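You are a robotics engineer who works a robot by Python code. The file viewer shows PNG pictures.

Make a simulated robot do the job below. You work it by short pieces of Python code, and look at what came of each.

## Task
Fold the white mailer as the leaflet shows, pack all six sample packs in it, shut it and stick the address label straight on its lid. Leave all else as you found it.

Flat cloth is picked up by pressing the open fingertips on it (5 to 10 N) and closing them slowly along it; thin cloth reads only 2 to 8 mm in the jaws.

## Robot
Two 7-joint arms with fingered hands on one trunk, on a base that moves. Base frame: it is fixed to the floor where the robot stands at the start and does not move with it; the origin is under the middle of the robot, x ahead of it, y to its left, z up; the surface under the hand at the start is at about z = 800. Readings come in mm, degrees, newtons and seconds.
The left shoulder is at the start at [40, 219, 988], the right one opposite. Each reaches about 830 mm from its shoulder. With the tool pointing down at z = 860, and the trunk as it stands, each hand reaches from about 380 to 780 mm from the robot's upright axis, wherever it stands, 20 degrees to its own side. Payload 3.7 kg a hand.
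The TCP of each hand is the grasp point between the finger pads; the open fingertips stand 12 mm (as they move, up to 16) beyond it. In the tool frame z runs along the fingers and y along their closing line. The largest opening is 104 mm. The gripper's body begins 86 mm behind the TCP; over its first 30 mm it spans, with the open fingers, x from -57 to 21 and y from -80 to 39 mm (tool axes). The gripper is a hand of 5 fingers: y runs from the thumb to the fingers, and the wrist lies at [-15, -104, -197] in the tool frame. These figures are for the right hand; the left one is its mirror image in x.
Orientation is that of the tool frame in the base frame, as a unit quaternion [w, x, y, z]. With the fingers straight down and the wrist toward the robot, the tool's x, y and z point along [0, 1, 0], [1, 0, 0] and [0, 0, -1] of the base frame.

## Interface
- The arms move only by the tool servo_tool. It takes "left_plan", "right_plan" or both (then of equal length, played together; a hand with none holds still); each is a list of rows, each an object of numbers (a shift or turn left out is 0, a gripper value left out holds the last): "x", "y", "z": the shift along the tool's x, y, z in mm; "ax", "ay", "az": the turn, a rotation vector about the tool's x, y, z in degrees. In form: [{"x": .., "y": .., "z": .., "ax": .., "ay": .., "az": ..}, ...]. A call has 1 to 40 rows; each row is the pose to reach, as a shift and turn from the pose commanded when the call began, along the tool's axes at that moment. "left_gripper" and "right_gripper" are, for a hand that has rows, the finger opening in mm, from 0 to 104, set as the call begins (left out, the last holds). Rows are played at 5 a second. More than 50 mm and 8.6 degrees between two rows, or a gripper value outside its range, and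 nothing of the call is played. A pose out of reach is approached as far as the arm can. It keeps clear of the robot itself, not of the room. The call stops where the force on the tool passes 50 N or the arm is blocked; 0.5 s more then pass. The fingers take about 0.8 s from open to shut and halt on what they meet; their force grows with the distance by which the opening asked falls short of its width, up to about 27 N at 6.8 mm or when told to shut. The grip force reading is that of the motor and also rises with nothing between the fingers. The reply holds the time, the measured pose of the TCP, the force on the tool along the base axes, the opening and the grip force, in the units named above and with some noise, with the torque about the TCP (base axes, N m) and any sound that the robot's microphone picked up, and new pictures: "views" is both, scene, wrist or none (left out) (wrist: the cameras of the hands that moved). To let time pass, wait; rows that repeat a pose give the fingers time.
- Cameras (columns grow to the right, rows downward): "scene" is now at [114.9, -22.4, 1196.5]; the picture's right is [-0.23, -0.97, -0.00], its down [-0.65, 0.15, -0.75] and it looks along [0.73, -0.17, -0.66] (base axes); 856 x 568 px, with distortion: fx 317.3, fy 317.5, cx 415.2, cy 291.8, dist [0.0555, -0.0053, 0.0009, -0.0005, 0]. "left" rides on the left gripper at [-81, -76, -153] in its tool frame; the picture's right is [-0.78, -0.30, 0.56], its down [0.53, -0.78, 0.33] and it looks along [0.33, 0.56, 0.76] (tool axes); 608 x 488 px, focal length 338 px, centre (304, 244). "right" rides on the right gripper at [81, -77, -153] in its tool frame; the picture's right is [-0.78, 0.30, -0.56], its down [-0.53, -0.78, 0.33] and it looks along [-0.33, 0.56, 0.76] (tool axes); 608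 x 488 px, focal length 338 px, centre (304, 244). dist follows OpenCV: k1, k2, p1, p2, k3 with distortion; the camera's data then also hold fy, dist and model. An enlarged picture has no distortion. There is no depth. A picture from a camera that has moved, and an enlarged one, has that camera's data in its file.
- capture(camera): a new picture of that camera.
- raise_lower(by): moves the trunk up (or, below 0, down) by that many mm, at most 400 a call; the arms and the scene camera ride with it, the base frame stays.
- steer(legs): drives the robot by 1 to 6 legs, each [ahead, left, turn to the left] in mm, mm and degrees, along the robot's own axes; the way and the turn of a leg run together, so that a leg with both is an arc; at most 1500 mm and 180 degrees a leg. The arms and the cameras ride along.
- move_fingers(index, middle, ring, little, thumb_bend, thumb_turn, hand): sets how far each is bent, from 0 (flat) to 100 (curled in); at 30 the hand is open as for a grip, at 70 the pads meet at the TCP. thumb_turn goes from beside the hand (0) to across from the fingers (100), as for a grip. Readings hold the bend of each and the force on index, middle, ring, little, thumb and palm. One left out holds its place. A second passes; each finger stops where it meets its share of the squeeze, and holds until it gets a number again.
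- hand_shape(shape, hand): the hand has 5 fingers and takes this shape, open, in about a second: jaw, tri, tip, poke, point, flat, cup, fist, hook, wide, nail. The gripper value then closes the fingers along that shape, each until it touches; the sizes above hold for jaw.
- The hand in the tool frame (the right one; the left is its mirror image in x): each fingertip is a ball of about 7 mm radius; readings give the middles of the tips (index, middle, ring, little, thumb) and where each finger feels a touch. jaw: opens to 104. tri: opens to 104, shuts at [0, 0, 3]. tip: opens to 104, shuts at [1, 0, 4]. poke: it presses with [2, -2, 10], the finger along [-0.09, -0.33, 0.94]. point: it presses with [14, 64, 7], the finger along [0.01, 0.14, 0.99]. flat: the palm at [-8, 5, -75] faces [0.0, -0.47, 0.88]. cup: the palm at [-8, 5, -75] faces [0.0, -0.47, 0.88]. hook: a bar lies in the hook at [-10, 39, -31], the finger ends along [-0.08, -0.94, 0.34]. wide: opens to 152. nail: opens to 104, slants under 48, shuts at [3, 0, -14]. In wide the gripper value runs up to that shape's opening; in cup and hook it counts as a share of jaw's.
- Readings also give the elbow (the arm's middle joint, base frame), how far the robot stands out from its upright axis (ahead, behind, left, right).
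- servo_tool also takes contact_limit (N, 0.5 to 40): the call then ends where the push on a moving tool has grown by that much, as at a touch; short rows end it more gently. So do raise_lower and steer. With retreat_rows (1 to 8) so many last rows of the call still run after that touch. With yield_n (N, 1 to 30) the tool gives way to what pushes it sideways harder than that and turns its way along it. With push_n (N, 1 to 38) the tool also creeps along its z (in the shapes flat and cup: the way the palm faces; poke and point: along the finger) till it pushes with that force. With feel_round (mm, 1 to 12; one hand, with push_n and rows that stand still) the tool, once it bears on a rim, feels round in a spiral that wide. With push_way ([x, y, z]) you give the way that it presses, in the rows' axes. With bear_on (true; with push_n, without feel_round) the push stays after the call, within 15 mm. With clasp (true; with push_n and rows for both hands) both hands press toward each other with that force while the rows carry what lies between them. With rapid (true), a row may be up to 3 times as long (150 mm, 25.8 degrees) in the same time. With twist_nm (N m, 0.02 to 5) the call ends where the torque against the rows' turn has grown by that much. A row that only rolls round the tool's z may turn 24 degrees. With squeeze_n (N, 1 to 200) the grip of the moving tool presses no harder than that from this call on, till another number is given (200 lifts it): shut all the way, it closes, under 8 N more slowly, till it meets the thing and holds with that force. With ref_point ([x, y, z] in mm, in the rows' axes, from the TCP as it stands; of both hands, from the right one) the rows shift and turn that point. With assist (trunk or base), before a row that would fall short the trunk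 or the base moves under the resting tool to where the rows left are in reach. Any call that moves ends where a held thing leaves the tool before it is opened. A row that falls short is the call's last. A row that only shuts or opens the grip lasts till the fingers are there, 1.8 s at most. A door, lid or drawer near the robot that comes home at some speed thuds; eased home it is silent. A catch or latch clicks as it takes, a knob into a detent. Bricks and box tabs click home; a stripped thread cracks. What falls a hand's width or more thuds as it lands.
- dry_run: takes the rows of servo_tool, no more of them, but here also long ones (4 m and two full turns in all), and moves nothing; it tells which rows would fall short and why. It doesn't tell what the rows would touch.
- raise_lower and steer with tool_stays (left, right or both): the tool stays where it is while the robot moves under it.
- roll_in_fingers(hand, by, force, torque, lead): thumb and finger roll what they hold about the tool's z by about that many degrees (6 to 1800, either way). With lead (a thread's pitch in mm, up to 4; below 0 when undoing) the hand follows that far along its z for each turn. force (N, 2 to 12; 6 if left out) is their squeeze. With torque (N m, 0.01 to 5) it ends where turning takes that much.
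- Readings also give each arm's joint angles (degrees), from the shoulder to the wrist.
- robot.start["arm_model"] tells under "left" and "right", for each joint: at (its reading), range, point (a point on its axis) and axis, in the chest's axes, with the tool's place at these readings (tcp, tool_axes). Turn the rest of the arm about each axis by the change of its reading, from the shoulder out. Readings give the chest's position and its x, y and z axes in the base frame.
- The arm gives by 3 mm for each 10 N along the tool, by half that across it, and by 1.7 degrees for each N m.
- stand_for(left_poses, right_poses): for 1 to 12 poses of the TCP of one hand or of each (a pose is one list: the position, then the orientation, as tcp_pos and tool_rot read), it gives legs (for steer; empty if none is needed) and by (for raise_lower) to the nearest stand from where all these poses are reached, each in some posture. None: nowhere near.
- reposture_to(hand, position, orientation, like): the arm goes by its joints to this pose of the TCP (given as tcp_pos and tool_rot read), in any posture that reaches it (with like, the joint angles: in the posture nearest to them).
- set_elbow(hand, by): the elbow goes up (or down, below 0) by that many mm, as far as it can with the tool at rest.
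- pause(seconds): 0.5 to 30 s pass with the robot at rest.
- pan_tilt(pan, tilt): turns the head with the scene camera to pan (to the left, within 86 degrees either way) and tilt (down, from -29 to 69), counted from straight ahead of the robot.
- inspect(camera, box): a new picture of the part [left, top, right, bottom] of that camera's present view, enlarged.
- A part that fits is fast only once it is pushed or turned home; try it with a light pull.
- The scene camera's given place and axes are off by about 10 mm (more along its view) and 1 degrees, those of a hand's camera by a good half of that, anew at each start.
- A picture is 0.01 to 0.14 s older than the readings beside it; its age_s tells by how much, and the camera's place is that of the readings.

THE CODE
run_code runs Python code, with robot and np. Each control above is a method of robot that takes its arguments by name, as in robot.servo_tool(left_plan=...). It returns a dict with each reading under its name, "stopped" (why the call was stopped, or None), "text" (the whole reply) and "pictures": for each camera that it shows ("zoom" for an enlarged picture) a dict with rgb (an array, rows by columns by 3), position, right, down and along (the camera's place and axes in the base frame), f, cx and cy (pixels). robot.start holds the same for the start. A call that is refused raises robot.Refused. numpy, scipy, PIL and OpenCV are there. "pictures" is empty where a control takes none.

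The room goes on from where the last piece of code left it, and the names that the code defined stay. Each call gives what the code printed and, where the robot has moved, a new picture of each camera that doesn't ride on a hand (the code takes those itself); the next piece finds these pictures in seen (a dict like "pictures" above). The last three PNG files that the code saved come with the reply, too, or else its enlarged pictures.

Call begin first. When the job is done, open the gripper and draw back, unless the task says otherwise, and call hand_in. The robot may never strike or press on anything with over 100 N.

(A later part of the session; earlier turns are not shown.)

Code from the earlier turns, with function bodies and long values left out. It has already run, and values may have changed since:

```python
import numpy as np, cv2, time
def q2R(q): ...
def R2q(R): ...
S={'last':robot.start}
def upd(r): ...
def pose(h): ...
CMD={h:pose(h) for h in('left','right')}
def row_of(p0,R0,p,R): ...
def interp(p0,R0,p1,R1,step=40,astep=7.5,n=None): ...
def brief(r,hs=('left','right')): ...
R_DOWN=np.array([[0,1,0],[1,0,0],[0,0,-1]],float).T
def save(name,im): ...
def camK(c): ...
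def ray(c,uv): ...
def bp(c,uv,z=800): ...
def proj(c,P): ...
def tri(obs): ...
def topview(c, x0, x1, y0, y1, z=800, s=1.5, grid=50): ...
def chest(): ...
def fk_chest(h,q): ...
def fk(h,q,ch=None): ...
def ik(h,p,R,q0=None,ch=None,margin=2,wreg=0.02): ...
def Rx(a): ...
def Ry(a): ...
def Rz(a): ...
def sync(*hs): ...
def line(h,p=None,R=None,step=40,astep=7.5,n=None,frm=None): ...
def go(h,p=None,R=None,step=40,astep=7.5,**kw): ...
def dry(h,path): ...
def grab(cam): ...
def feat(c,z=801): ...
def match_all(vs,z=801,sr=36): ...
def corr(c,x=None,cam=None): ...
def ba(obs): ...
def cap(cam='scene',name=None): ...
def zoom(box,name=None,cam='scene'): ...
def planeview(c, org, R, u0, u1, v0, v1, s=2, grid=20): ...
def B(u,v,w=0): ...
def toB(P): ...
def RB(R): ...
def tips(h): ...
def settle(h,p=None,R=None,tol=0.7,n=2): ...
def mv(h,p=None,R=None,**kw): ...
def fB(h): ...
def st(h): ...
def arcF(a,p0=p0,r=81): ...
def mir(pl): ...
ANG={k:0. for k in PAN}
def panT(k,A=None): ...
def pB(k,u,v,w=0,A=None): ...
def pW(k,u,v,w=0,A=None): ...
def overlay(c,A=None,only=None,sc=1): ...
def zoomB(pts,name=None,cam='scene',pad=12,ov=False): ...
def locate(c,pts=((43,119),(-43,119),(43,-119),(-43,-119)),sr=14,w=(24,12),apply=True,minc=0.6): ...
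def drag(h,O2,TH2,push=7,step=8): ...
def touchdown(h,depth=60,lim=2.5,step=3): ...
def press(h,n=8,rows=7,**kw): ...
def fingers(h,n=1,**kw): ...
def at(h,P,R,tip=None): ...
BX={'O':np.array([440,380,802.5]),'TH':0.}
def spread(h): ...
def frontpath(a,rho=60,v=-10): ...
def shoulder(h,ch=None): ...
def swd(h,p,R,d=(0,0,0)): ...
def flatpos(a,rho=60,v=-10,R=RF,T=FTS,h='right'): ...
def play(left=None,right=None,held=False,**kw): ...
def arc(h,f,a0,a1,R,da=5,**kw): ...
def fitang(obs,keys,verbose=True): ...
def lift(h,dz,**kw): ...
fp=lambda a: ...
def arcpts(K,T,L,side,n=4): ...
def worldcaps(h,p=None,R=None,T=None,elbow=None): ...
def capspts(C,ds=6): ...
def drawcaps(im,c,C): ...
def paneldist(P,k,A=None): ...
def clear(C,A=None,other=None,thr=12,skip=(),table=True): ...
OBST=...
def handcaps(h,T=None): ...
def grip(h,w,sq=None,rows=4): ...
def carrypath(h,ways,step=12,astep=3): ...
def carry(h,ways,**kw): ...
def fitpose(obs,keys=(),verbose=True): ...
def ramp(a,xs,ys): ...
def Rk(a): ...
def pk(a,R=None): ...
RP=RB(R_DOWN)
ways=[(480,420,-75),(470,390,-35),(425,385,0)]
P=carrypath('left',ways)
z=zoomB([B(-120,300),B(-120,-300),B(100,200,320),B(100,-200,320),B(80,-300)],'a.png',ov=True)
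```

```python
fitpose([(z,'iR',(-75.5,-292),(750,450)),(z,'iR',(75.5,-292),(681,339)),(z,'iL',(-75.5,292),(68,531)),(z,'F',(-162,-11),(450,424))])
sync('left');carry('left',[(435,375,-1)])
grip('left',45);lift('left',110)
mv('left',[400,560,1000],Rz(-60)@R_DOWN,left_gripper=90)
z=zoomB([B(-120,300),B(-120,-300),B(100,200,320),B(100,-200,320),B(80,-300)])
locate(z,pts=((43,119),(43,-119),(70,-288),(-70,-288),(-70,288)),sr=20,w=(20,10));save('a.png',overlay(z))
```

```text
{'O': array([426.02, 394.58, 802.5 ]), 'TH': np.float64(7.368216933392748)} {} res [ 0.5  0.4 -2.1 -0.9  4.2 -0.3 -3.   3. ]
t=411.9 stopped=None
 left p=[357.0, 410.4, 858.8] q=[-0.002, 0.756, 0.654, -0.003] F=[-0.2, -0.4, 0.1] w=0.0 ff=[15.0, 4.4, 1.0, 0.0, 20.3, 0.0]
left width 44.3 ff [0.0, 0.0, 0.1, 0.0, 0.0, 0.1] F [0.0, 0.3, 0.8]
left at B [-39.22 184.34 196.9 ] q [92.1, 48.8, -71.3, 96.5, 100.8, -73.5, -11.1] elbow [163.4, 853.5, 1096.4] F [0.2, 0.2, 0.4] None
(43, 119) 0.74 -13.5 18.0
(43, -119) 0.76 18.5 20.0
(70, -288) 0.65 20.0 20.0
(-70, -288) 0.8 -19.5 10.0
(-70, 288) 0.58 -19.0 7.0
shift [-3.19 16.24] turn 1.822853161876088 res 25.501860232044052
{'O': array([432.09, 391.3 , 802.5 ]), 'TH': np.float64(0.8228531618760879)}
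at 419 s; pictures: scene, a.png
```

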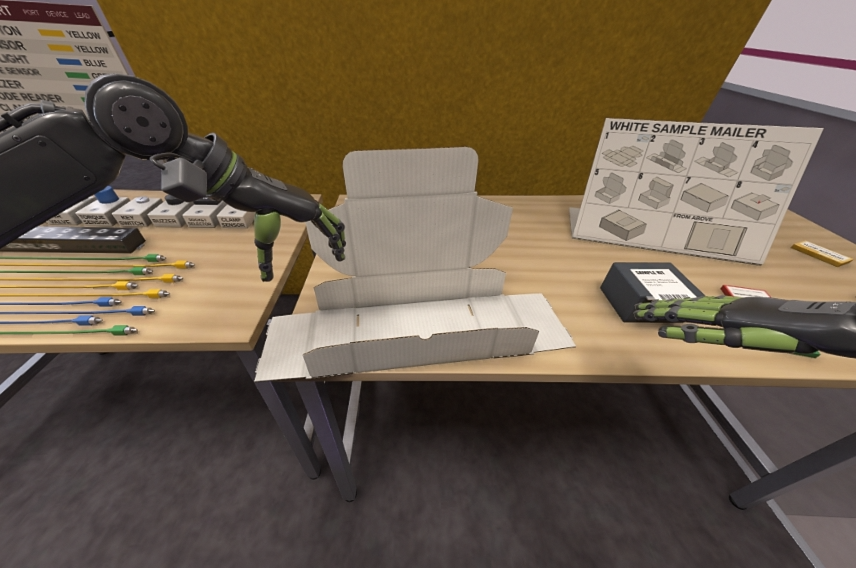

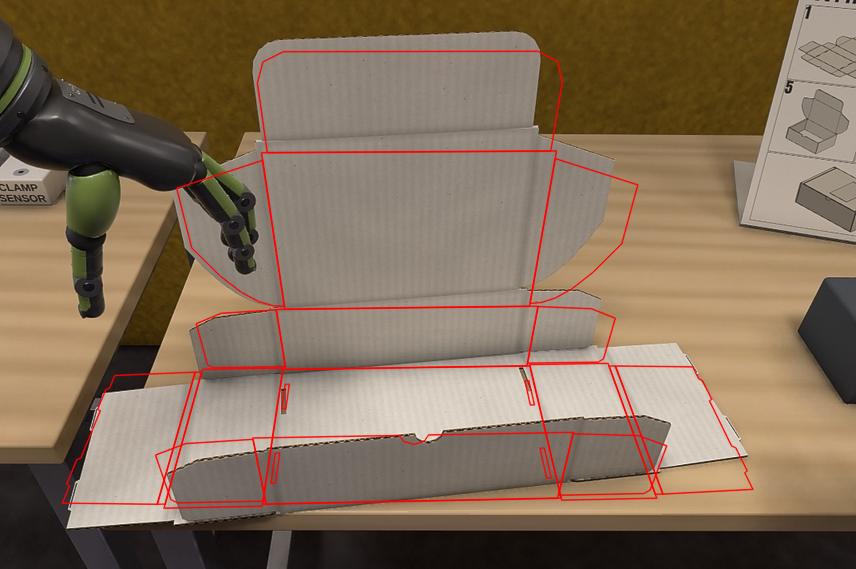

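```python
fitpose([(z,'iR',(-75.5,-292),(747,457)),(z,'iR',(75.5,-292),(677,343)),(z,'iL',(-75.5,292),(67,528)),(z,'iL',(75.5,292),(104,391)),
 (z,'base',(43,-119),(527,379)),(z,'base',(43,119),(283,401)),(z,'F',(-162,-11),(441,431)),(z,'F',(-162,11),(415,434)),
 (z,'eKR',(144,-199.5),(601,298)),(z,'eKL',(144,199.5),(190,329)),(z,'lid',(319.5,-114.5),(538,126)),(z,'lid',(319.5,114.5),(257,141)),(z,'wR',(289,-186),(613,159))],keys=('F','K','lid'))
save('a.png',overlay(z))
upd(robot.hand_shape(shape='point',hand='right'));upd(robot.pause(seconds=0.7));TP=np.array(S['right_fingertips']);print(TP,S['left_fingertips'])
```

```text
{'O': array([437.39, 387.92, 802.5 ]), 'TH': np.float64(6.484036676709458)} {'F': np.float64(89.5), 'K': np.float64(85.6), 'lid': np.float64(-1.2)} res [ 0.2 -0.2 -0.7  1.4  0.4 -1.4  0.5  1.4 -2.   0.9  1.1  0.   1.7  0.  -0.7 -0.3 -0.1 -0.1 -0.2  0.1 -1.   1.2 -0.1 -0.   0.5 -0.8]
[[ 14.1  63.3  -0.4]
 [-10.4  -7.1 -56.8]
 [-24.8  -9.9 -62.6]
 [-36.7 -10.5 -66.4]
 [ 17.5  31.2 -27.3]] [[-5.6, 50.5, 4.0], [10.9, 51.9, 3.6], [27.9, 52.9, 0.0], [41.5, 50.5, -16.1], [-0.1, -53.6, 2.7]]
at 420 s; pictures: scene, a.png
```

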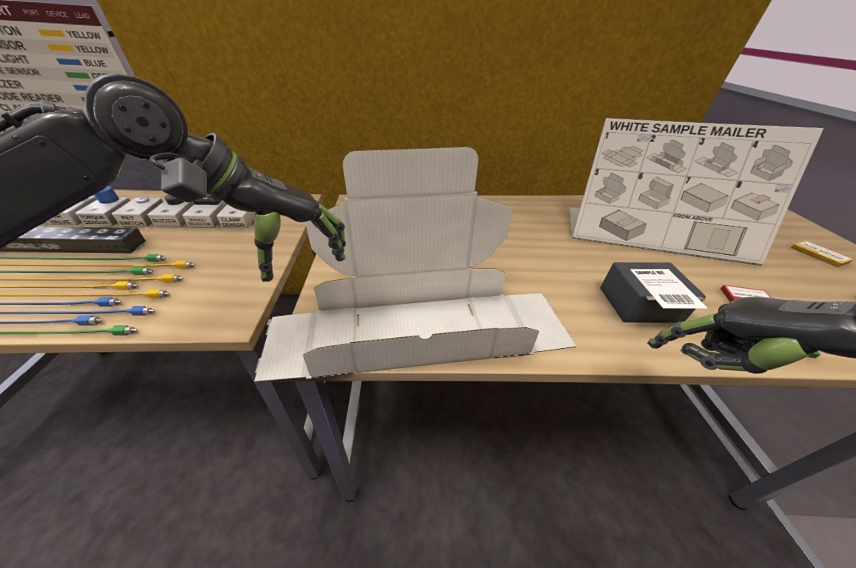

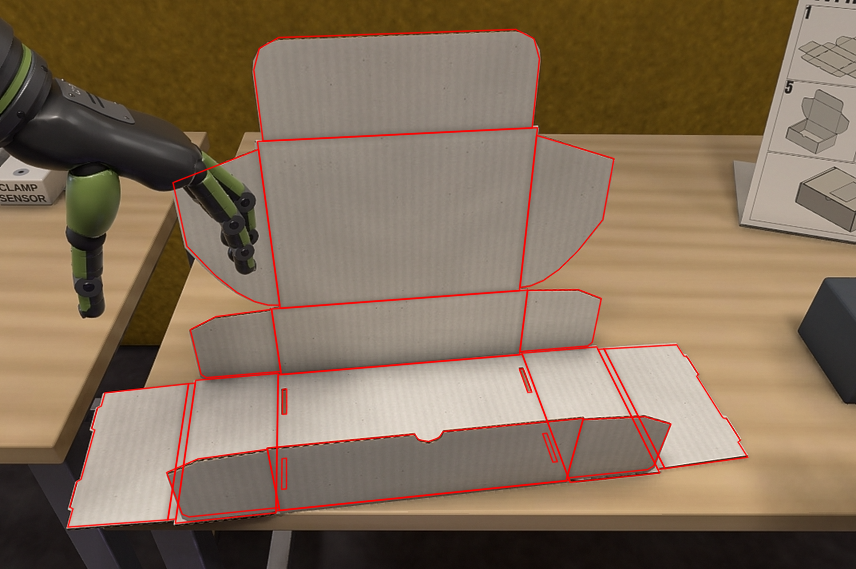

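```python
mv('left',[380,620,1000],Rz(-60)@R_DOWN)
z1=zoomB([B(-120,300),B(-120,-300),B(100,200,320),B(100,-200,320),B(80,-300)],'a.png',ov=True)
upd(robot.pause(seconds=25))
z=zoomB([B(-120,300),B(-120,-300),B(100,200,320),B(100,-200,320),B(80,-300)],'b.png',ov=True)
```

```text
left at B [-31.88 237.4  196.7 ] q [91.9, 58.2, -70.4, 98.8, 105.7, -75.3, -17.7] elbow [123.2, 885.8, 1091.2] F [0.2, -0.6, 0.0] None
at 448 s; pictures: scene, a.png, b.png
```

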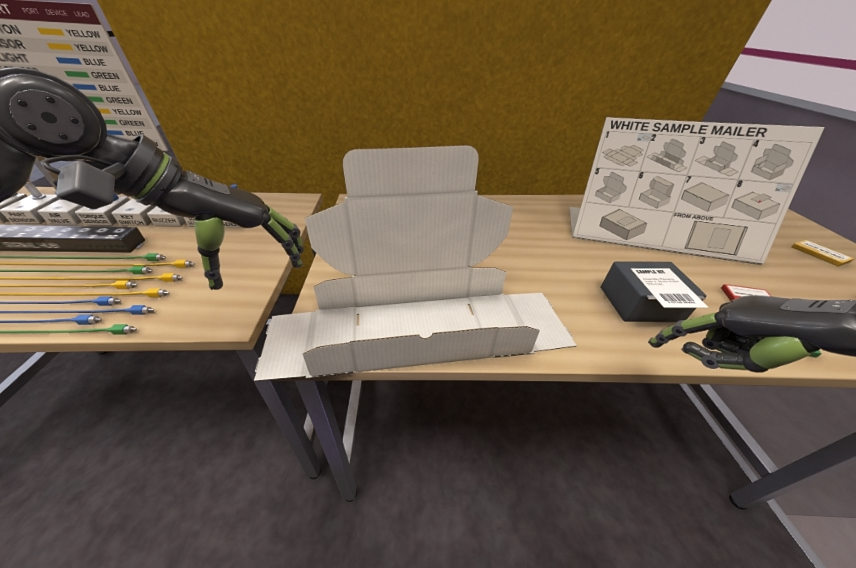

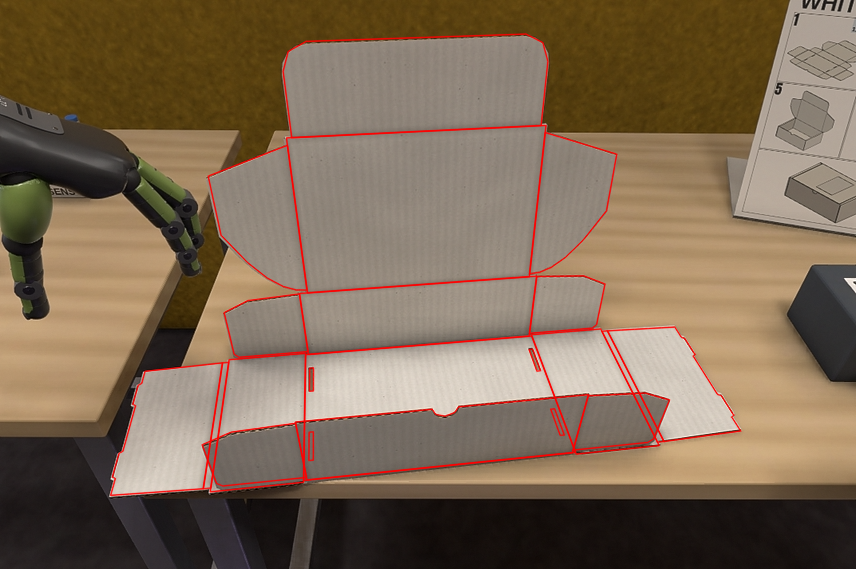

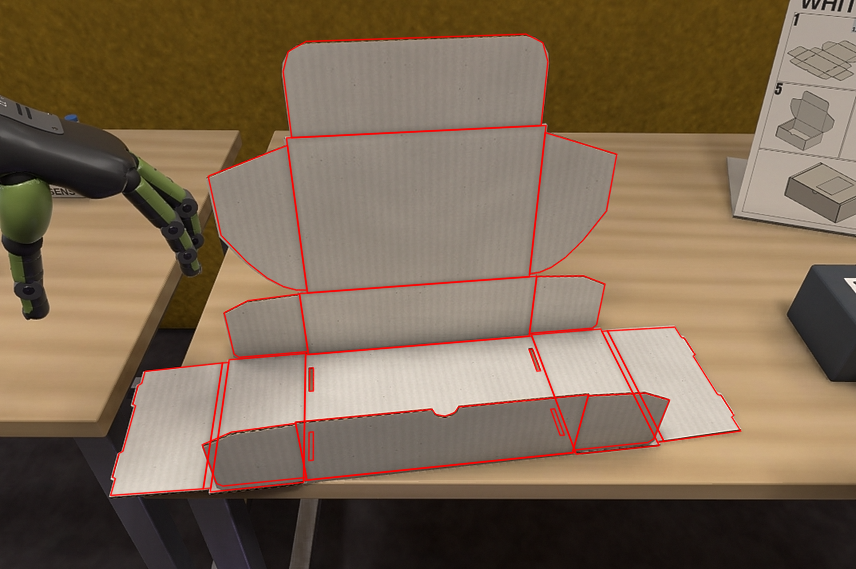

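```python
MIR=np.diag([1,-1,1]);MX=np.diag([-1,1,1])
def sideR(h,yaw,pitch=0,roll=0):
    R=Rz(yaw)@Ry(pitch)@Rx(roll)@R_DOWN
    return RB(R if h=='right' else MIR@R@MX)
def sT(h,T): return np.array(T)*([1,1,1] if h=='right' else [-1,1,1])
def earpose(h,key,e,R,rho=56,hgt=38,T=None,gap=6.5):
    A=dict(ANG);A[key]=e;sg=1 if key[-1]=='L' else -1;su=1 if key[1]=='K' else -1
    P=pW(key,su*(80.5+hgt),sg*(122.5+rho),-2.3-gap,A)
    return P-R@sT(h,TP)[0]
TJ=np.array(S['left_fingertips'])*[-1,1,1]
def holdpose(h,u=-8,v=35):
    R=sideR(h,90)@Rx(-1.2);return B(u,v if h=='left' else -v,11),R
CL=worldcaps('left',*holdpose('left'),sT('left',TJ))
print(clear(CL,thr=15,skip=('base',)))
D=np.array([80,-60,0])
def Rek(e,h='right'): return sideR(h,ramp(e,[0,90,135],[92,80,70]),-18)
def Ref(e,h='right'): return sideR(h,ramp(e,[0,90,135],[60,80,88]),ramp(e,[0,135],[-18,-5]))
A=dict(ANG)
for key,Rf,hg in(('eKR',Rek,40),('eFR',Ref,48)):
    for e in(-12,0,30,60,90,115,135):
        A[key]=max(e,0);p=earpose('right',key,e,Rf(e),hgt=hg)
        print(key,e,int(swd('right',p,Rf(e),D)),clear(worldcaps('right',p,Rf(e),TP),A,other=CL,thr=8))
    A[key]=92
```

```text
{('f0tip', 'table'): 3.4, ('f1tip', 'table'): 3.8, ('f2tip', 'table'): 7.4, ('thtip', 'table'): 2.0}
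eKR -12 625 {('wrist', 'leaf'): -6.0}
eKR 0 615 {('f0', 'eKR'): -2.0, ('f0tip', 'eKR'): -0.5, ('wrist', 'leaf'): -4.0}
eKR 30 573 {('f0', 'eKR'): 1.7, ('f0tip', 'eKR'): -0.5}
eKR 60 531 {('f0', 'eKR'): 4.7, ('f0tip', 'eKR'): -0.5}
eKR 90 497 {('f0', 'eKR'): 6.3, ('f0tip', 'eKR'): -0.5}
eKR 115 471 {('f0', 'eKR'): 6.4, ('f0tip', 'eKR'): -0.5}
eKR 135 458 {('f0', 'eKR'): 5.6, ('f0tip', 'eKR'): -0.5}
eFR -12 326 {}
eFR 0 337 {('f0', 'eFR'): 0.1, ('f0tip', 'eFR'): -0.5}
eFR 30 381 {('f0', 'eFR'): 2.4, ('f0tip', 'eFR'): -0.5}
eFR 60 416 {('f0', 'eFR'): 3.4, ('f0tip', 'eFR'): -0.5}
eFR 90 438 {('f0', 'eFR'): 3.3, ('f0tip', 'eFR'): -0.5}
eFR 115 444 {('f0', 'eFR'): 2.5, ('f0tip', 'eFR'): -0.5}
eFR 135 442 {('f0', 'eFR'): 1.6, ('f0tip', 'eFR'): -0.5}
at 448 s; pictures: none, as the robot has not moved
```

```python
OBST.pop('leaf');OBST.update({'leaf1':((735,-160,800),(900,-35,1130)),'leaf2':((690,-300,800),(900,-160,1130)),'leaf3':((640,-460,800),(900,-300,1130))})
mv('right',[260,40,960],Rz(50)@R_DOWN)
r=upd(robot.steer(legs=[[85,-60,0]]));print(S['robot x, y, heading']);sync()
upd(robot.pan_tilt(pan=3,tilt=48))
def look(name='a.png',loc=((43,119),(43,-119),(70,-288),(-70,-288),(-70,288)),sr=10,top=True):
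    global z
    pts=[B(-120,300),B(-120,-300),B(80,-300),B(80,300),B(-85,0,90)]+([B(100,200,200),B(100,-200,200)] if top else [B(80,0,90)])
    z=zoomB(pts)
    if loc: locate(z,pts=loc,sr=sr,w=(20,10),minc=.8)
    save(name,overlay(z));return z
look()
def hold(h,n=14,u=-8,v=35):
    p,R=holdpose(h,u,v)
    mv(h,p+[0,0,115],R,**{h+'_gripper':90});mv(h,p+[0,0,15],R);touchdown(h,30);press(h,n,rows=8)
hold('left')
def Rek(e,h='right'): return sideR(h,ramp(e,[0,90,135],[88,80,70]),-18)
pe=lambda e:earpose('right','eKR',e,Rek(e),hgt=38)
path=[(pe(-15)+[-100,-90,60],Rek(0)),(pe(-15)+[5,-70,10],Rek(0)),(pe(-15),Rek(0))]
for p,R in path: print(int(swd('right',p,R)),clear(worldcaps('right',p,R,TP),thr=15))
dry('right',path+[(pe(e),Rek(e)) for e in range(0,136,15)]);
```

```text
right at B [-217.52 -324.53  158.  ] q [112.7, 94.7, -95.8, 114.3, 113.7, -73.8, -29.9] elbow [-68.4, -127.0, 1073.8] F [1.0, -0.5, 0.4] None
[-16.8, 352.2, 0.2]
(43, 119) 0.96 0.5 0.5
(43, -119) 0.98 1.5 0.0
(70, -288) 1.0 2.5 0.0
(-70, -288) 0.98 2.5 -0.5
(-70, 288) 0.99 -1.0 0.5
shift [0.89 0.08] turn 0.31193764685603786 res 0.8036455682029668
{'O': array([438.26, 388.1 , 802.5 ]), 'TH': np.float64(6.7959743235654955)}
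left at B [ -8.58  34.15 127.6 ] q [84.8, 43.1, -74.0, 103.8, 104.1, -67.6, -23.8] elbow [266.0, 769.9, 1060.8] F [0.7, -0.7, 0.1] None
left at B [-9.29 34.04 25.1 ] q [73.4, 43.4, -78.7, 103.8, 95.3, -58.2, -28.7] elbow [261.5, 771.8, 1014.7] F [0.4, -1.0, -0.2] None
  !! ["stopped in row 6 (left hand): the force on the tool changed by as much as was asked; the commanded pose now lies on the row's line, as far along as the tool got"]
left B [-9.8 36.  10.9] F [0.2 0.5 1.7] ff [0.1, 0.4, 0.0, 0.0, 0.6, 0.0] touch [None, [7.0, 54.3, 12.1], None, None, [0.4, -53.1, 9.4]]
left B [-9.9 34.4 10.5] F [-0.4  2.6 14.4] ff [0.0, 8.3, 0.0, 0.1, 6.0, 0.0] touch [None, [8.3, 53.0, 12.7], None, None, [-3.4, -58.5, 8.3]]
torque [-0.01, -0.05, 0.02]
536 {}
633 {}
613 {('f0', 'eKR'): 11.6, ('f0tip', 'eKR'): 13.6, ('thtip', 'eKR'): 12.5}
right hand would fall short: row 2, 3 (row 2: the arm is stretched; short by 24.0 mm and 0.0 degrees; another posture of the arm reaches the last pose; with assist the robot looks for a place from which the rows are in reach)
right fingertips at the last pose, as now bent (base frame): [[486.0, 304.0, 842.0], [490.0, 217.0, 875.0], [503.0, 209.0, 880.0], [515.0, 205.0, 883.0], [473.0, 268.0, 858.0]]
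at 466 s; pictures: scene, a.png
```

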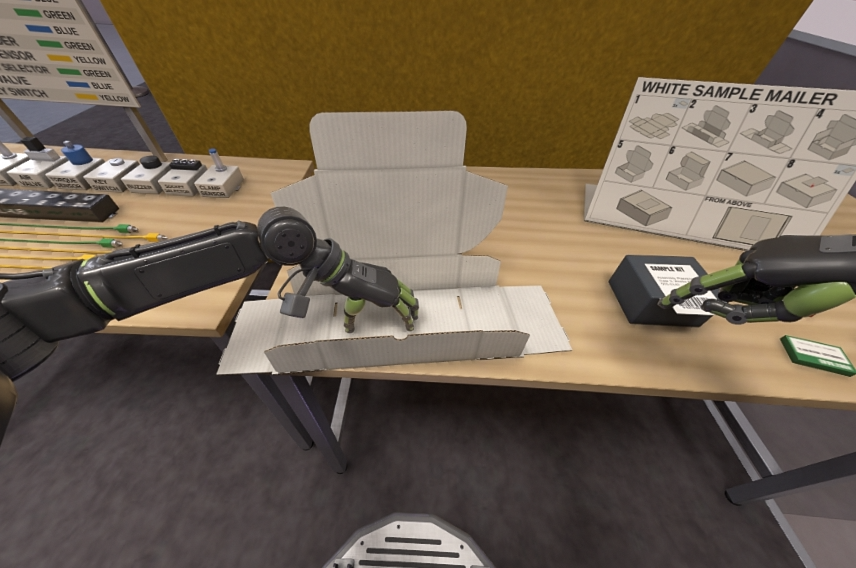

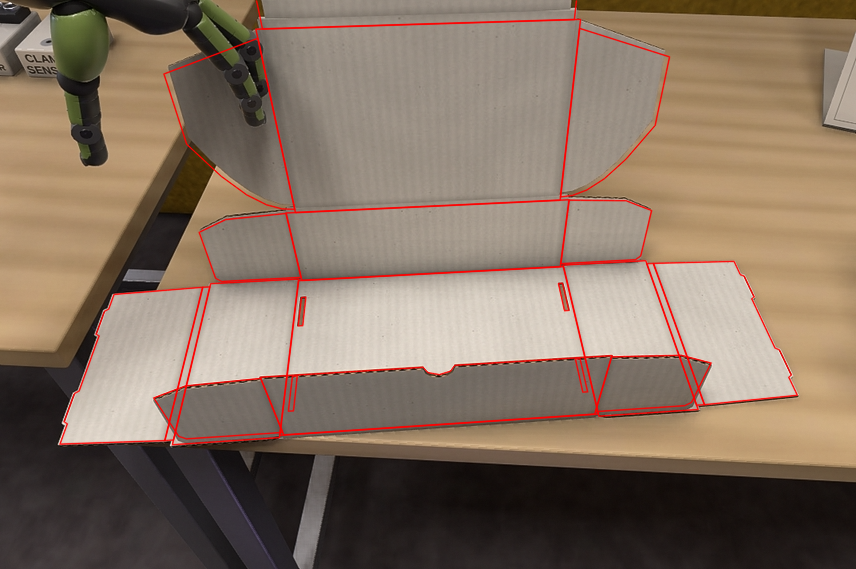

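```python
for yaw,pit in((70,-18),(60,-18),(60,-5),(70,-5),(50,-25)):
    R=sideR('right',yaw,pit)
    for e in(-18,0):
        p=earpose('right','eKR',e,R,rho=62,hgt=38)
        print(yaw,pit,e,int(swd('right',p,R)),int(swd('right',p+RB(np.eye(3))@[0,-30,0],R)),clear(worldcaps('right',p,R,TP),thr=8))
```

```text
70 -18 -18 553 564 {}
70 -18 0 538 549 {('f0', 'eKR'): -6.7, ('f0tip', 'eKR'): -3.3}
60 -18 -18 515 526 {('f0', 'eKR'): 7.8, ('thtip', 'eKR'): 3.8}
60 -18 0 500 512 {('f0', 'eKR'): -9.0, ('f0tip', 'eKR'): -4.8}
60 -5 -18 515 524 {('thtip', 'eKR'): 0.5}
60 -5 0 498 508 {('f0', 'eKR'): -6.2, ('f0tip', 'eKR'): -2.6}
70 -5 -18 547 556 {('thtip', 'eKR'): 5.9}
70 -5 0 531 540 {('f0', 'eKR'): -4.9, ('f0tip', 'eKR'): -1.9}
50 -25 -18 480 491 {('f0', 'eKR'): 1.7, ('thtip', 'eKR'): 0.8}
50 -25 0 465 477 {('f0', 'eKR'): -9.0, ('f0tip', 'eKR'): -7.0}
at 466 s; pictures: none, as the robot has not moved
```

```python
def Rek(e,h='right'): return sideR(h,ramp(e,[0,60,135],[72,76,70]),-18)
def vB(u,v,w=0): return Rz(BX['TH'])@np.array([u,v,w],float)
pe=lambda e:earpose('right','eKR',e,Rek(e),rho=ramp(e,[0,40],[62,56]),hgt=38)
path=[(pe(-20)+vB(-90,-70,70),Rek(0)),(pe(-20)+vB(0,-50,10),Rek(0)),(pe(-20),Rek(0))]
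for p,R in path: print(int(swd('right',p,R)),clear(worldcaps('right',p,R,TP),thr=10))
r=dry('right',path+[(pe(e),Rek(e)) for e in range(0,136,15)])
if 'every row' in r['text']:
    for p,R in path: mv('right',p,R)
    for a0,a1 in((-20,30),(30,90)): arc('right',pe,a0,a1,Rek,da=6)
    ANG['eKR']=90;look('a.png',loc=None)
```

```text
502 {}
579 {}
562 {}
every row is in reach
right fingertips at the last pose, as now bent (base frame): [[486.0, 304.0, 842.0], [490.0, 217.0, 875.0], [503.0, 209.0, 880.0], [515.0, 205.0, 883.0], [473.0, 268.0, 858.0]]
right at B [  15.51 -308.81   86.2 ] q [90.5, 61.4, -98.2, 78.2, 146.3, -63.0, -79.8] elbow [192.0, -140.4, 1081.0] F [0.1, 0.5, 0.2] None
right at B [ 106.78 -288.26   25.5 ] q [78.4, 40.0, -86.7, 46.8, 142.4, -70.2, -87.3] elbow [271.7, -58.0, 1032.0] F [-0.8, -0.5, -0.2] None
right at B [ 107.96 -238.65   13.4 ] q [76.6, 39.2, -86.0, 54.7, 139.6, -62.6, -82.4] elbow [269.2, -55.5, 1024.7] F [-0.3, -0.4, -0.6] None
30 meanF [ 1.06 -0.29 -0.61] ff [1.2, 0.0, 0.1, 0.1, 0.0, 0.0] None
90 meanF [-0.01 -0.78  0.27] ff [0.9, 0.0, 0.1, 0.1, 0.0, 0.0] None
at 480 s; pictures: scene, a.png
```

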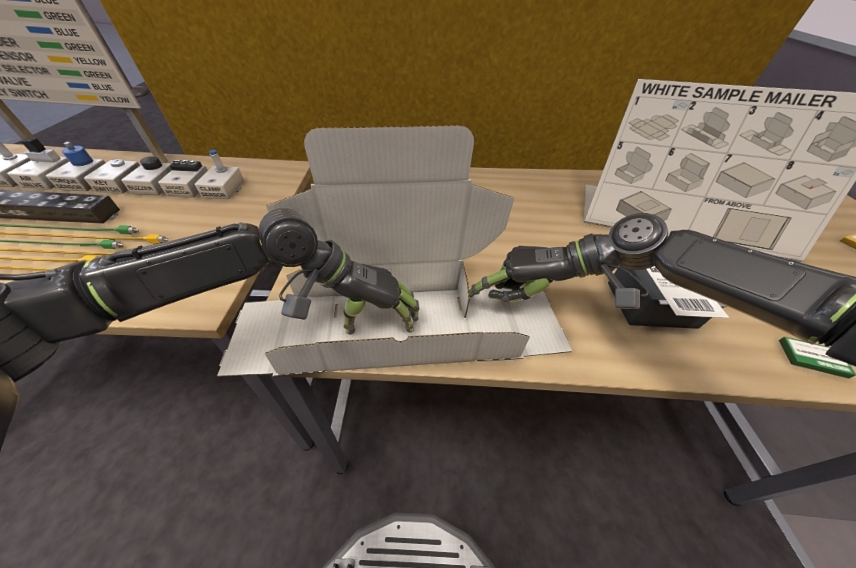

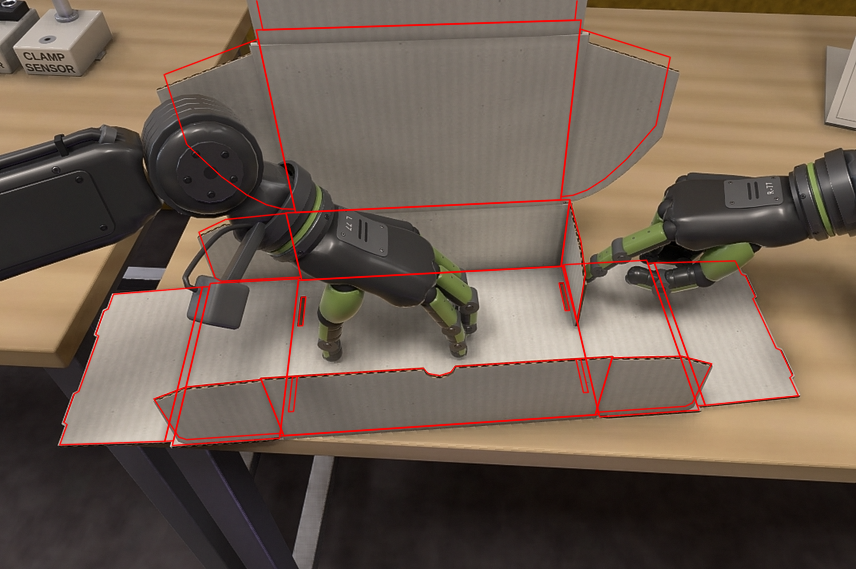

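```python
arc('right',pe,90,129,Rek,da=5)
arc('right',pe,129,65,Rek,da=6)
sync('right');go('right',CMD['right'][0]+vB(0,-50,20),quiet=True)
ANG['eKR']=88;ANG['K']=88
z=zoomB([B(-90,-60),B(-90,-210),B(90,-60,110),B(90,-210,110)],'a.png',ov=True);cap('right','b.png');
```

```text
129 meanF [-0.15 -1.16  0.28] ff [1.1, 0.1, 0.0, 0.0, 0.0, 0.0] None
65 meanF [-0.23  0.1   0.11] ff [0.0, 0.0, 0.0, 0.1, 0.0, 0.0] None
at 487 s; pictures: scene, a.png, b.png
```

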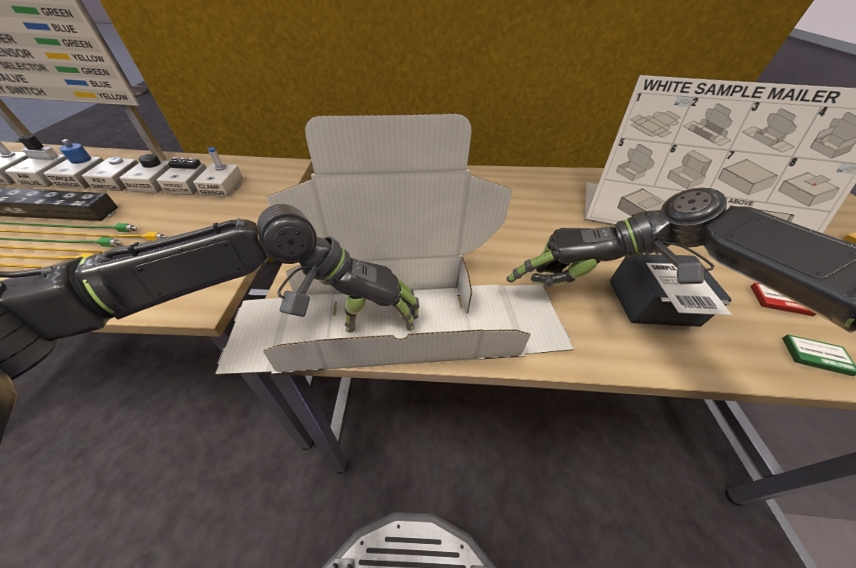

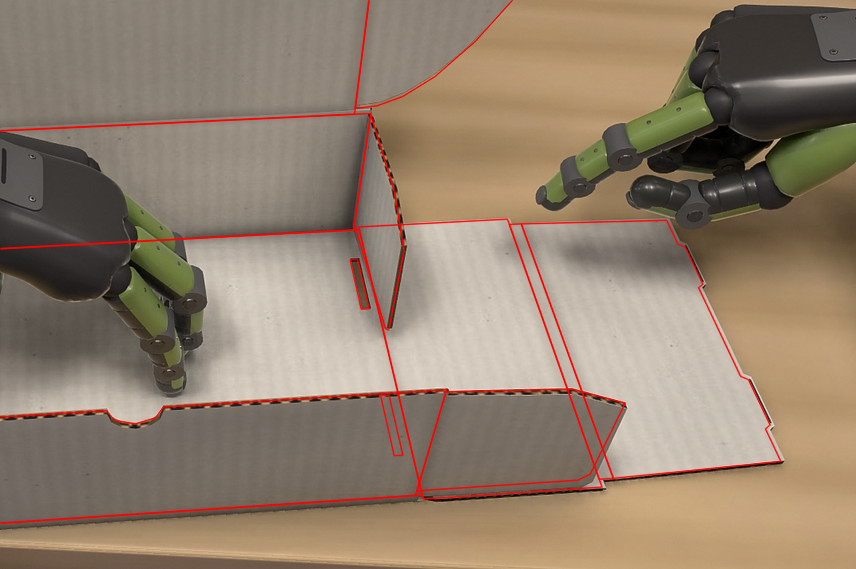

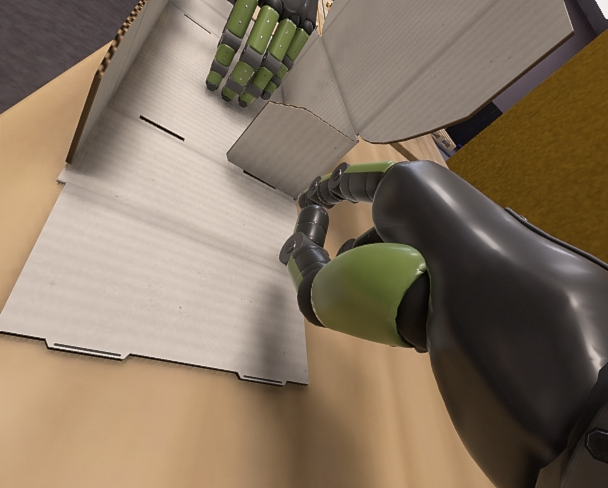

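```python
def Ref(e,h='right'): return sideR(h,ramp(e,[0,90,135],[62,80,88]),ramp(e,[0,135],[-18,-8]))
pe=lambda e:earpose('right','eFR',e,Ref(e),rho=56,hgt=42)
path=[(CMD['right'][0]+vB(0,-40,50),Rek(65)),(pe(-20)+vB(0,-50,70),Ref(0)),(pe(-20),Ref(0))]
for p,R in path: print(int(swd('right',p,R)),clear(worldcaps('right',p,R,TP),thr=10))
r=dry('right',path+[(pe(e),Ref(e)) for e in range(0,136,15)])
if 'every row' in r['text']:
    for p,R in path: mv('right',p,R)
    for a0,a1 in((-20,30),(30,90),(90,128),(128,65)): arc('right',pe,a0,a1,Ref,da=6)
    sync('right');go('right',CMD['right'][0]+vB(0,-50,20),quiet=True)
    ANG['eFR']=88
    z=zoomB([B(-90,-60),B(-90,-210),B(90,-60,110),B(90,-210,110)],'a.png',ov=True);cap('right','b.png');
```

```text
525 {}
343 {}
326 {}
every row is in reach
right fingertips at the last pose, as now bent (base frame): [[414.0, 295.0, 846.0], [444.0, 220.0, 893.0], [459.0, 218.0, 898.0], [471.0, 218.0, 902.0], [413.0, 260.0, 868.0]]
right at B [  34.61 -308.26   90.6 ] q [83.3, 56.4, -84.8, 70.4, 140.4, -71.3, -79.1] elbow [213.0, -124.9, 1056.7] F [0.0, -0.4, 0.4] None
right at B [-122.77 -280.14   92.2 ] q [78.8, 89.6, -85.0, 119.5, 132.1, -46.3, -59.2] elbow [45.9, -188.3, 1083.4] F [0.0, 0.4, -0.6] None
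right at B [-123.12 -231.56   19.5 ] q [70.2, 83.0, -90.6, 123.0, 122.7, -30.9, -58.1] elbow [75.1, -180.2, 1061.6] F [0.3, -0.2, 0.2] None
30 meanF [-4.2  -2.46  0.73] ff [5.0, 0.1, 0.0, 0.1, 0.1, 0.1] None
90 meanF [-6.04 -7.72  1.85] ff [9.8, 0.0, 0.0, 0.1, 0.1, 0.1] None
128 meanF [-2.59 -4.11  1.06] ff [0.1, 0.1, 5.1, 0.0, 0.0, 0.0] None
65 meanF [0.1  0.09 0.14] ff [0.0, 0.0, 0.1, 0.0, 0.0, 0.0] None
at 507 s; pictures: scene, a.png, b.png
```

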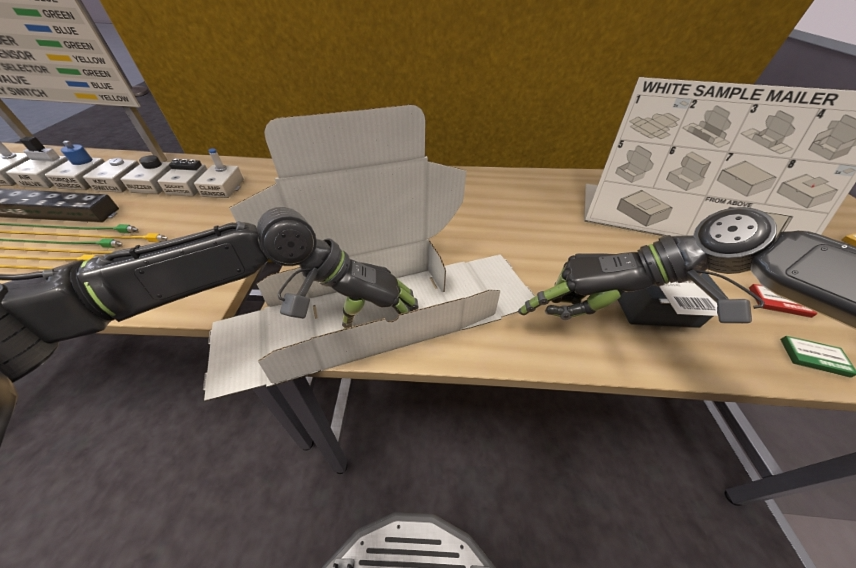

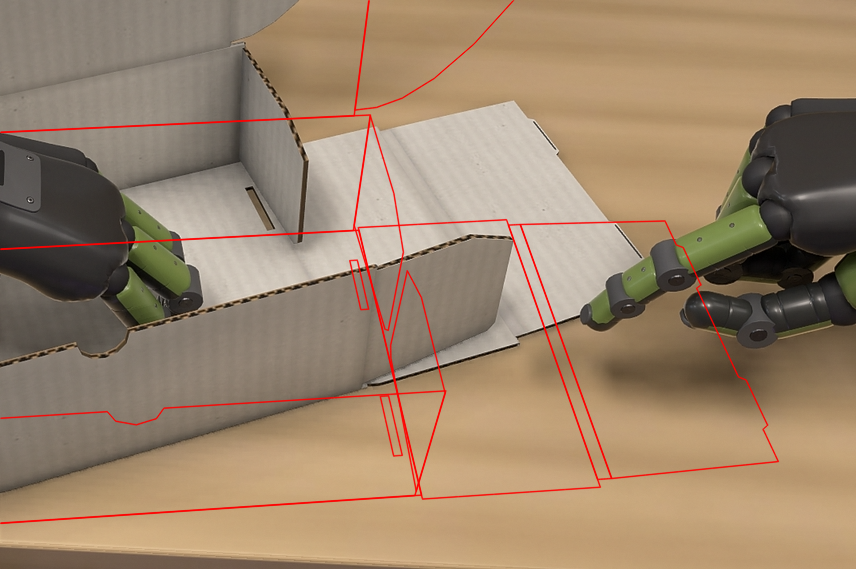

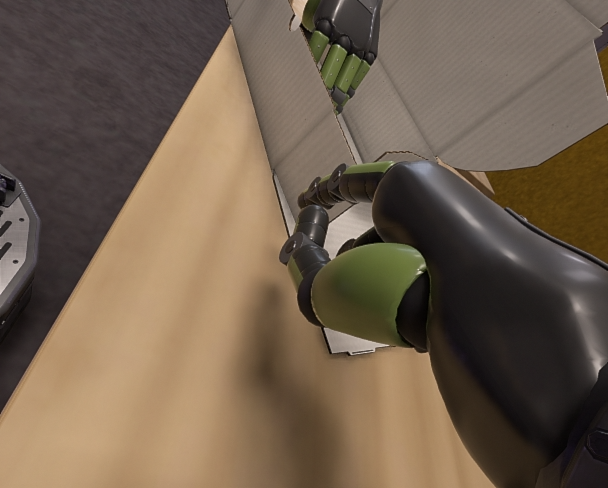

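```python
st('left')
z=zoom([190,95,560,410],'a.png')
cap('left','b.png');
```

```text
left B [-9.1 35.8 10.3] F [ 2.2  3.3 13. ] ff [0.0, 7.8, 0.0, 0.0, 5.7, 0.1] touch [None, [8.1, 48.0, 11.3], None, None, [-2.5, -61.1, 7.8]]
at 507 s; pictures: a.png, b.png
```

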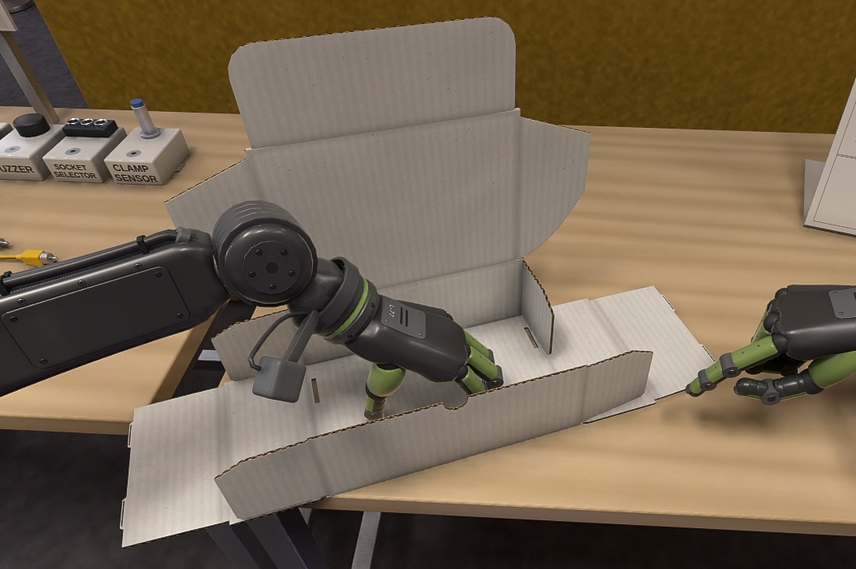

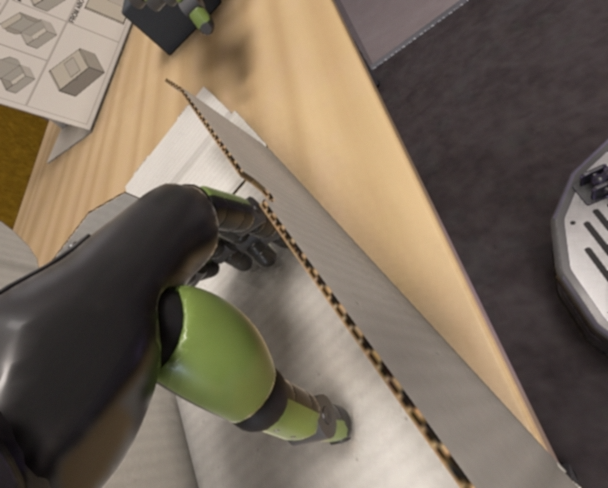

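```python
ANG['eFR']=12
fitpose([(z,'iR',(75.5,-292),(653,286)),(z,'iL',(-75.5,292),(122,546)),(z,'iL',(75.5,292),(135,409)),
 (z,'base',(43,-119),(531,338)),(z,'base',(43,119),(315,390)),(z,'F',(-162,-11),(467,398)),(z,'F',(-162,11),(443,404)),(z,'oR',(-82.5,-206.5),(655,402)),
 (z,'eFR',(-144.5,-199.5),(652,353)),(z,'eFL',(-144.5,199.5),(215,478)),(z,'eKR',(144,-199.5),(553,309)),(z,'eKL',(144,199.5),(212,340)),(z,'K',(160.5,-122.5),(523,259)),(z,'lid',(319.5,-114.5),(520,108)),(z,'lid',(319.5,114.5),(244,149)),(z,'wR',(289,-186),(590,132))],keys=('F','K','lid','eFR','eKR'))
save('a.png',overlay(z));print(toB(tips('left')))
zoomB([B(-90,-100),B(-90,-210),B(-60,-100,90),B(-60,-210,90)],'b.png');
```

```text
{'O': array([462.8 , 421.73, 802.5 ]), 'TH': np.float64(21.087437453306173)} {'F': np.float64(92.6), 'K': np.float64(85.1), 'lid': np.float64(1.7), 'eFR': np.float64(8.1), 'eKR': np.float64(86.8)} res [-0.4  1.6  1.6  0.7  1.1  0.  -0.4 -0.1  0.6  0.3  0.6 -0.6 -0.4 -0.  -0.4  0.7  1.2 -1.1 -1.6  0.6  0.6  2.  -1.  -2.8 -0.4 -1.6 -1.9  1.6  1.9  1.1 -1.2
 -0.5]
[[-53.13 -34.74   7.82]
 [-34.29 -34.35   8.92]
 [-20.67 -43.64  12.06]
 [ -6.98 -44.13  28.26]
 [-20.98  69.18   6.69]]
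at 507 s; pictures: a.png, b.png
```

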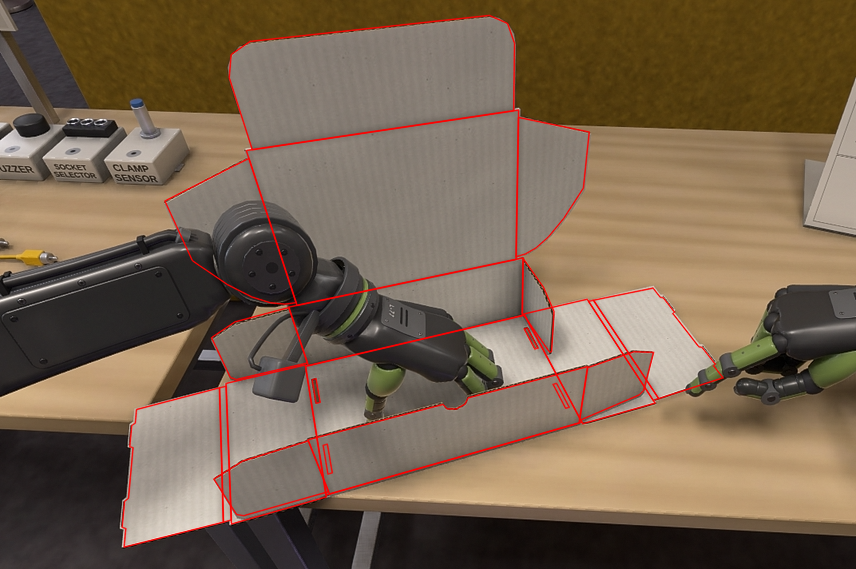

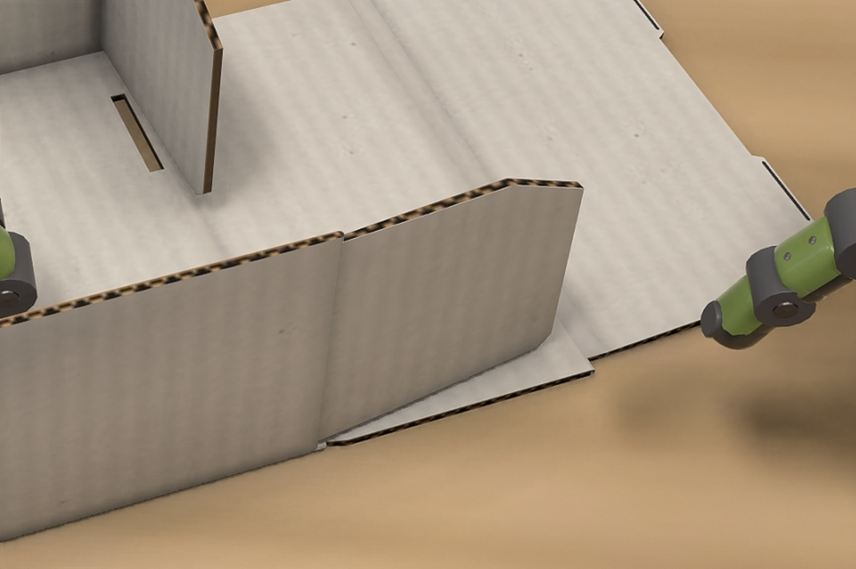

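```python
lift('left',12)
p,R=holdpose('left',-8,30);mv('left',p+[0,0,12],R);touchdown('left',30);press('left',16,rows=8)
ANG['F']=91
pe=lambda e:earpose('right','eFR',e,Ref(e),rho=64,hgt=15)
path=[(pe(-15)+vB(-5,-10,50),Ref(0)),(pe(-15),Ref(0))]
for p,R in path+[(pe(e),Ref(e)) for e in(0,)]: print(int(swd('right',p,R)),clear(worldcaps('right',p,R,TP),thr=8))
for p,R in path: mv('right',p,R)
for a0,a1 in((-15,25),(25,45),(45,70)):
    r=arc('right',pe,a0,a1,Ref,da=4,contact_limit=2.5)
    if r['stopped']:break
ANG['eFR']=a1
z=zoomB([B(-90,-60),B(-90,-210),B(90,-60,110),B(90,-210,110)],'a.png',ov=True)
```

```text
!! ['stopped in row 1 (left hand): the held thing left the tool; the commanded pose is now the measured one']
left at B [-7.98 29.62 22.8 ] q [72.3, 47.5, -77.9, 106.0, 86.8, -55.0, -14.3] elbow [240.6, 788.1, 1014.7] F [0.5, -0.7, -0.4] None
  !! ["stopped in row 6 (left hand): the force on the tool changed by as much as was asked; the commanded pose now lies on the row's line, as far along as the tool got"]
left B [-5.3 29.6 11. ] F [-0.3 -0.2  1.1] ff [0.0, 0.1, 0.0, 0.0, 1.1, 0.0] touch [None, None, None, None, [0.0, -53.3, 9.9]]
left B [-6.3 28.7 10.5] F [-2.2  3.4 17. ] ff [0.0, 8.3, 0.1, 0.1, 9.0, 0.1] touch [None, [7.6, 53.3, 11.5], None, None, [-3.2, -60.0, 8.7]]
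torque [0.12, 0.0, 0.02]
444 {}
453 {}
468 {}
right at B [-126.95 -251.93   44.6 ] q [76.5, 64.7, -86.5, 94.8, 136.3, -55.1, -74.6] elbow [173.0, -147.1, 1046.0] F [0.6, 0.4, 0.1] None
right at B [-121.47 -241.61   -3.7 ] q [70.4, 61.7, -86.5, 92.7, 135.5, -51.0, -78.0] elbow [180.0, -140.7, 1026.3] F [0.1, -0.4, -0.2] None
25 meanF [-1.57  0.07 -0.02] ff [1.1, 0.0, 0.0, 0.0, 0.0, 0.0] None
45 meanF [-0.94 -0.31 -0.39] ff [0.9, 0.1, 0.0, 0.0, 0.0, 0.0] None
70 meanF [-0.31 -0.6   0.49] ff [0.8, 0.0, 0.1, 0.0, 0.0, 0.0] None
at 527 s; pictures: scene, a.png
```

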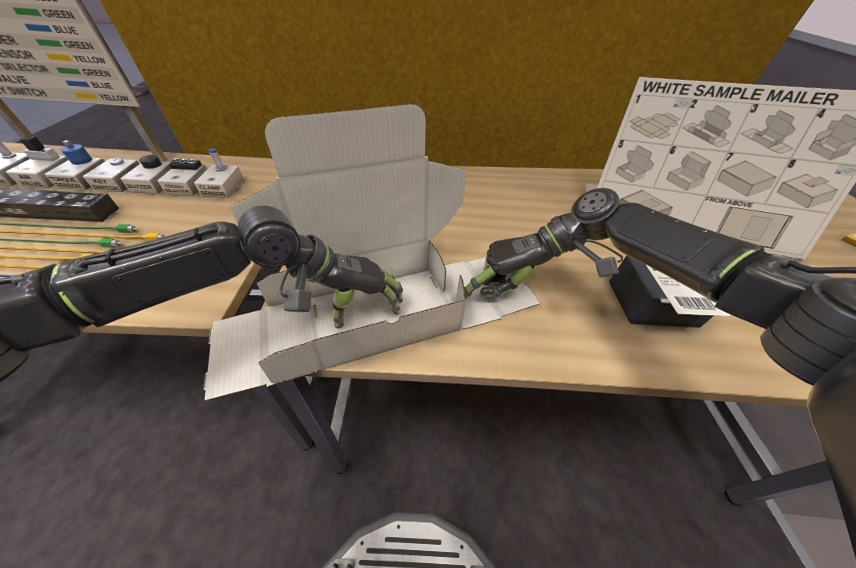

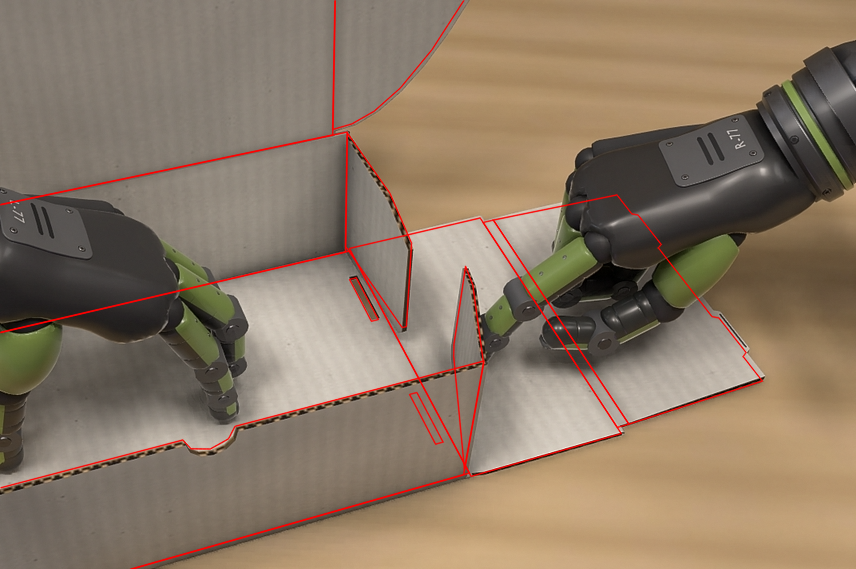

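```python
def Ref2(e,h='right'): return sideR(h,ramp(e,[0,60,90,135],[62,74,76,74]),ramp(e,[0,135],[-18,-8]))
pe=lambda e:earpose('right','eFR',e,Ref2(e),rho=ramp(e,[70,95],[64,52]),hgt=ramp(e,[70,100],[15,48]))
for e in(90,105,118,128):
    A=dict(ANG);A['eFR']=e;print(e,clear(worldcaps('right',pe(e),Ref2(e),TP),A,other=worldcaps('left'),thr=10))
for a0,a1 in((70,100),(100,128)):
    r=arc('right',pe,a0,a1,Ref2,da=4,contact_limit=2.5)
    if r['stopped']:break
arc('right',pe,a1,95,Ref2,da=5)
sync('right');go('right',CMD['right'][0]+vB(0,-70,10),step=10,quiet=True)
ANG['eFR']=88
z=zoomB([B(-90,-60),B(-90,-210),B(90,-60,110),B(90,-210,110)],'a.png',ov=True);cap('right','b.png');
```

```text
90 {('f0', 'eFR'): 4.0, ('f0tip', 'eFR'): -0.5}
105 {('f0', 'eFR'): 3.4, ('f0tip', 'eFR'): -0.5}
118 {('f0', 'eFR'): 2.5, ('f0tip', 'eFR'): -0.5}
128 {('f0', 'eFR'): 1.8, ('f0tip', 'eFR'): -0.5}
100 meanF [ 0.29 -0.79 -0.4 ] ff [0.8, 0.0, 0.1, 0.1, 0.0, 0.0] None
128 meanF [ 0.09 -0.86 -0.29] ff [0.9, 0.0, 0.0, 0.1, 0.0, 0.0] None
95 meanF [ 0.01 -0.26  0.31] ff [0.2, 0.0, 0.1, 0.0, 0.0, 0.0] None
at 537 s; pictures: scene, a.png, b.png
```

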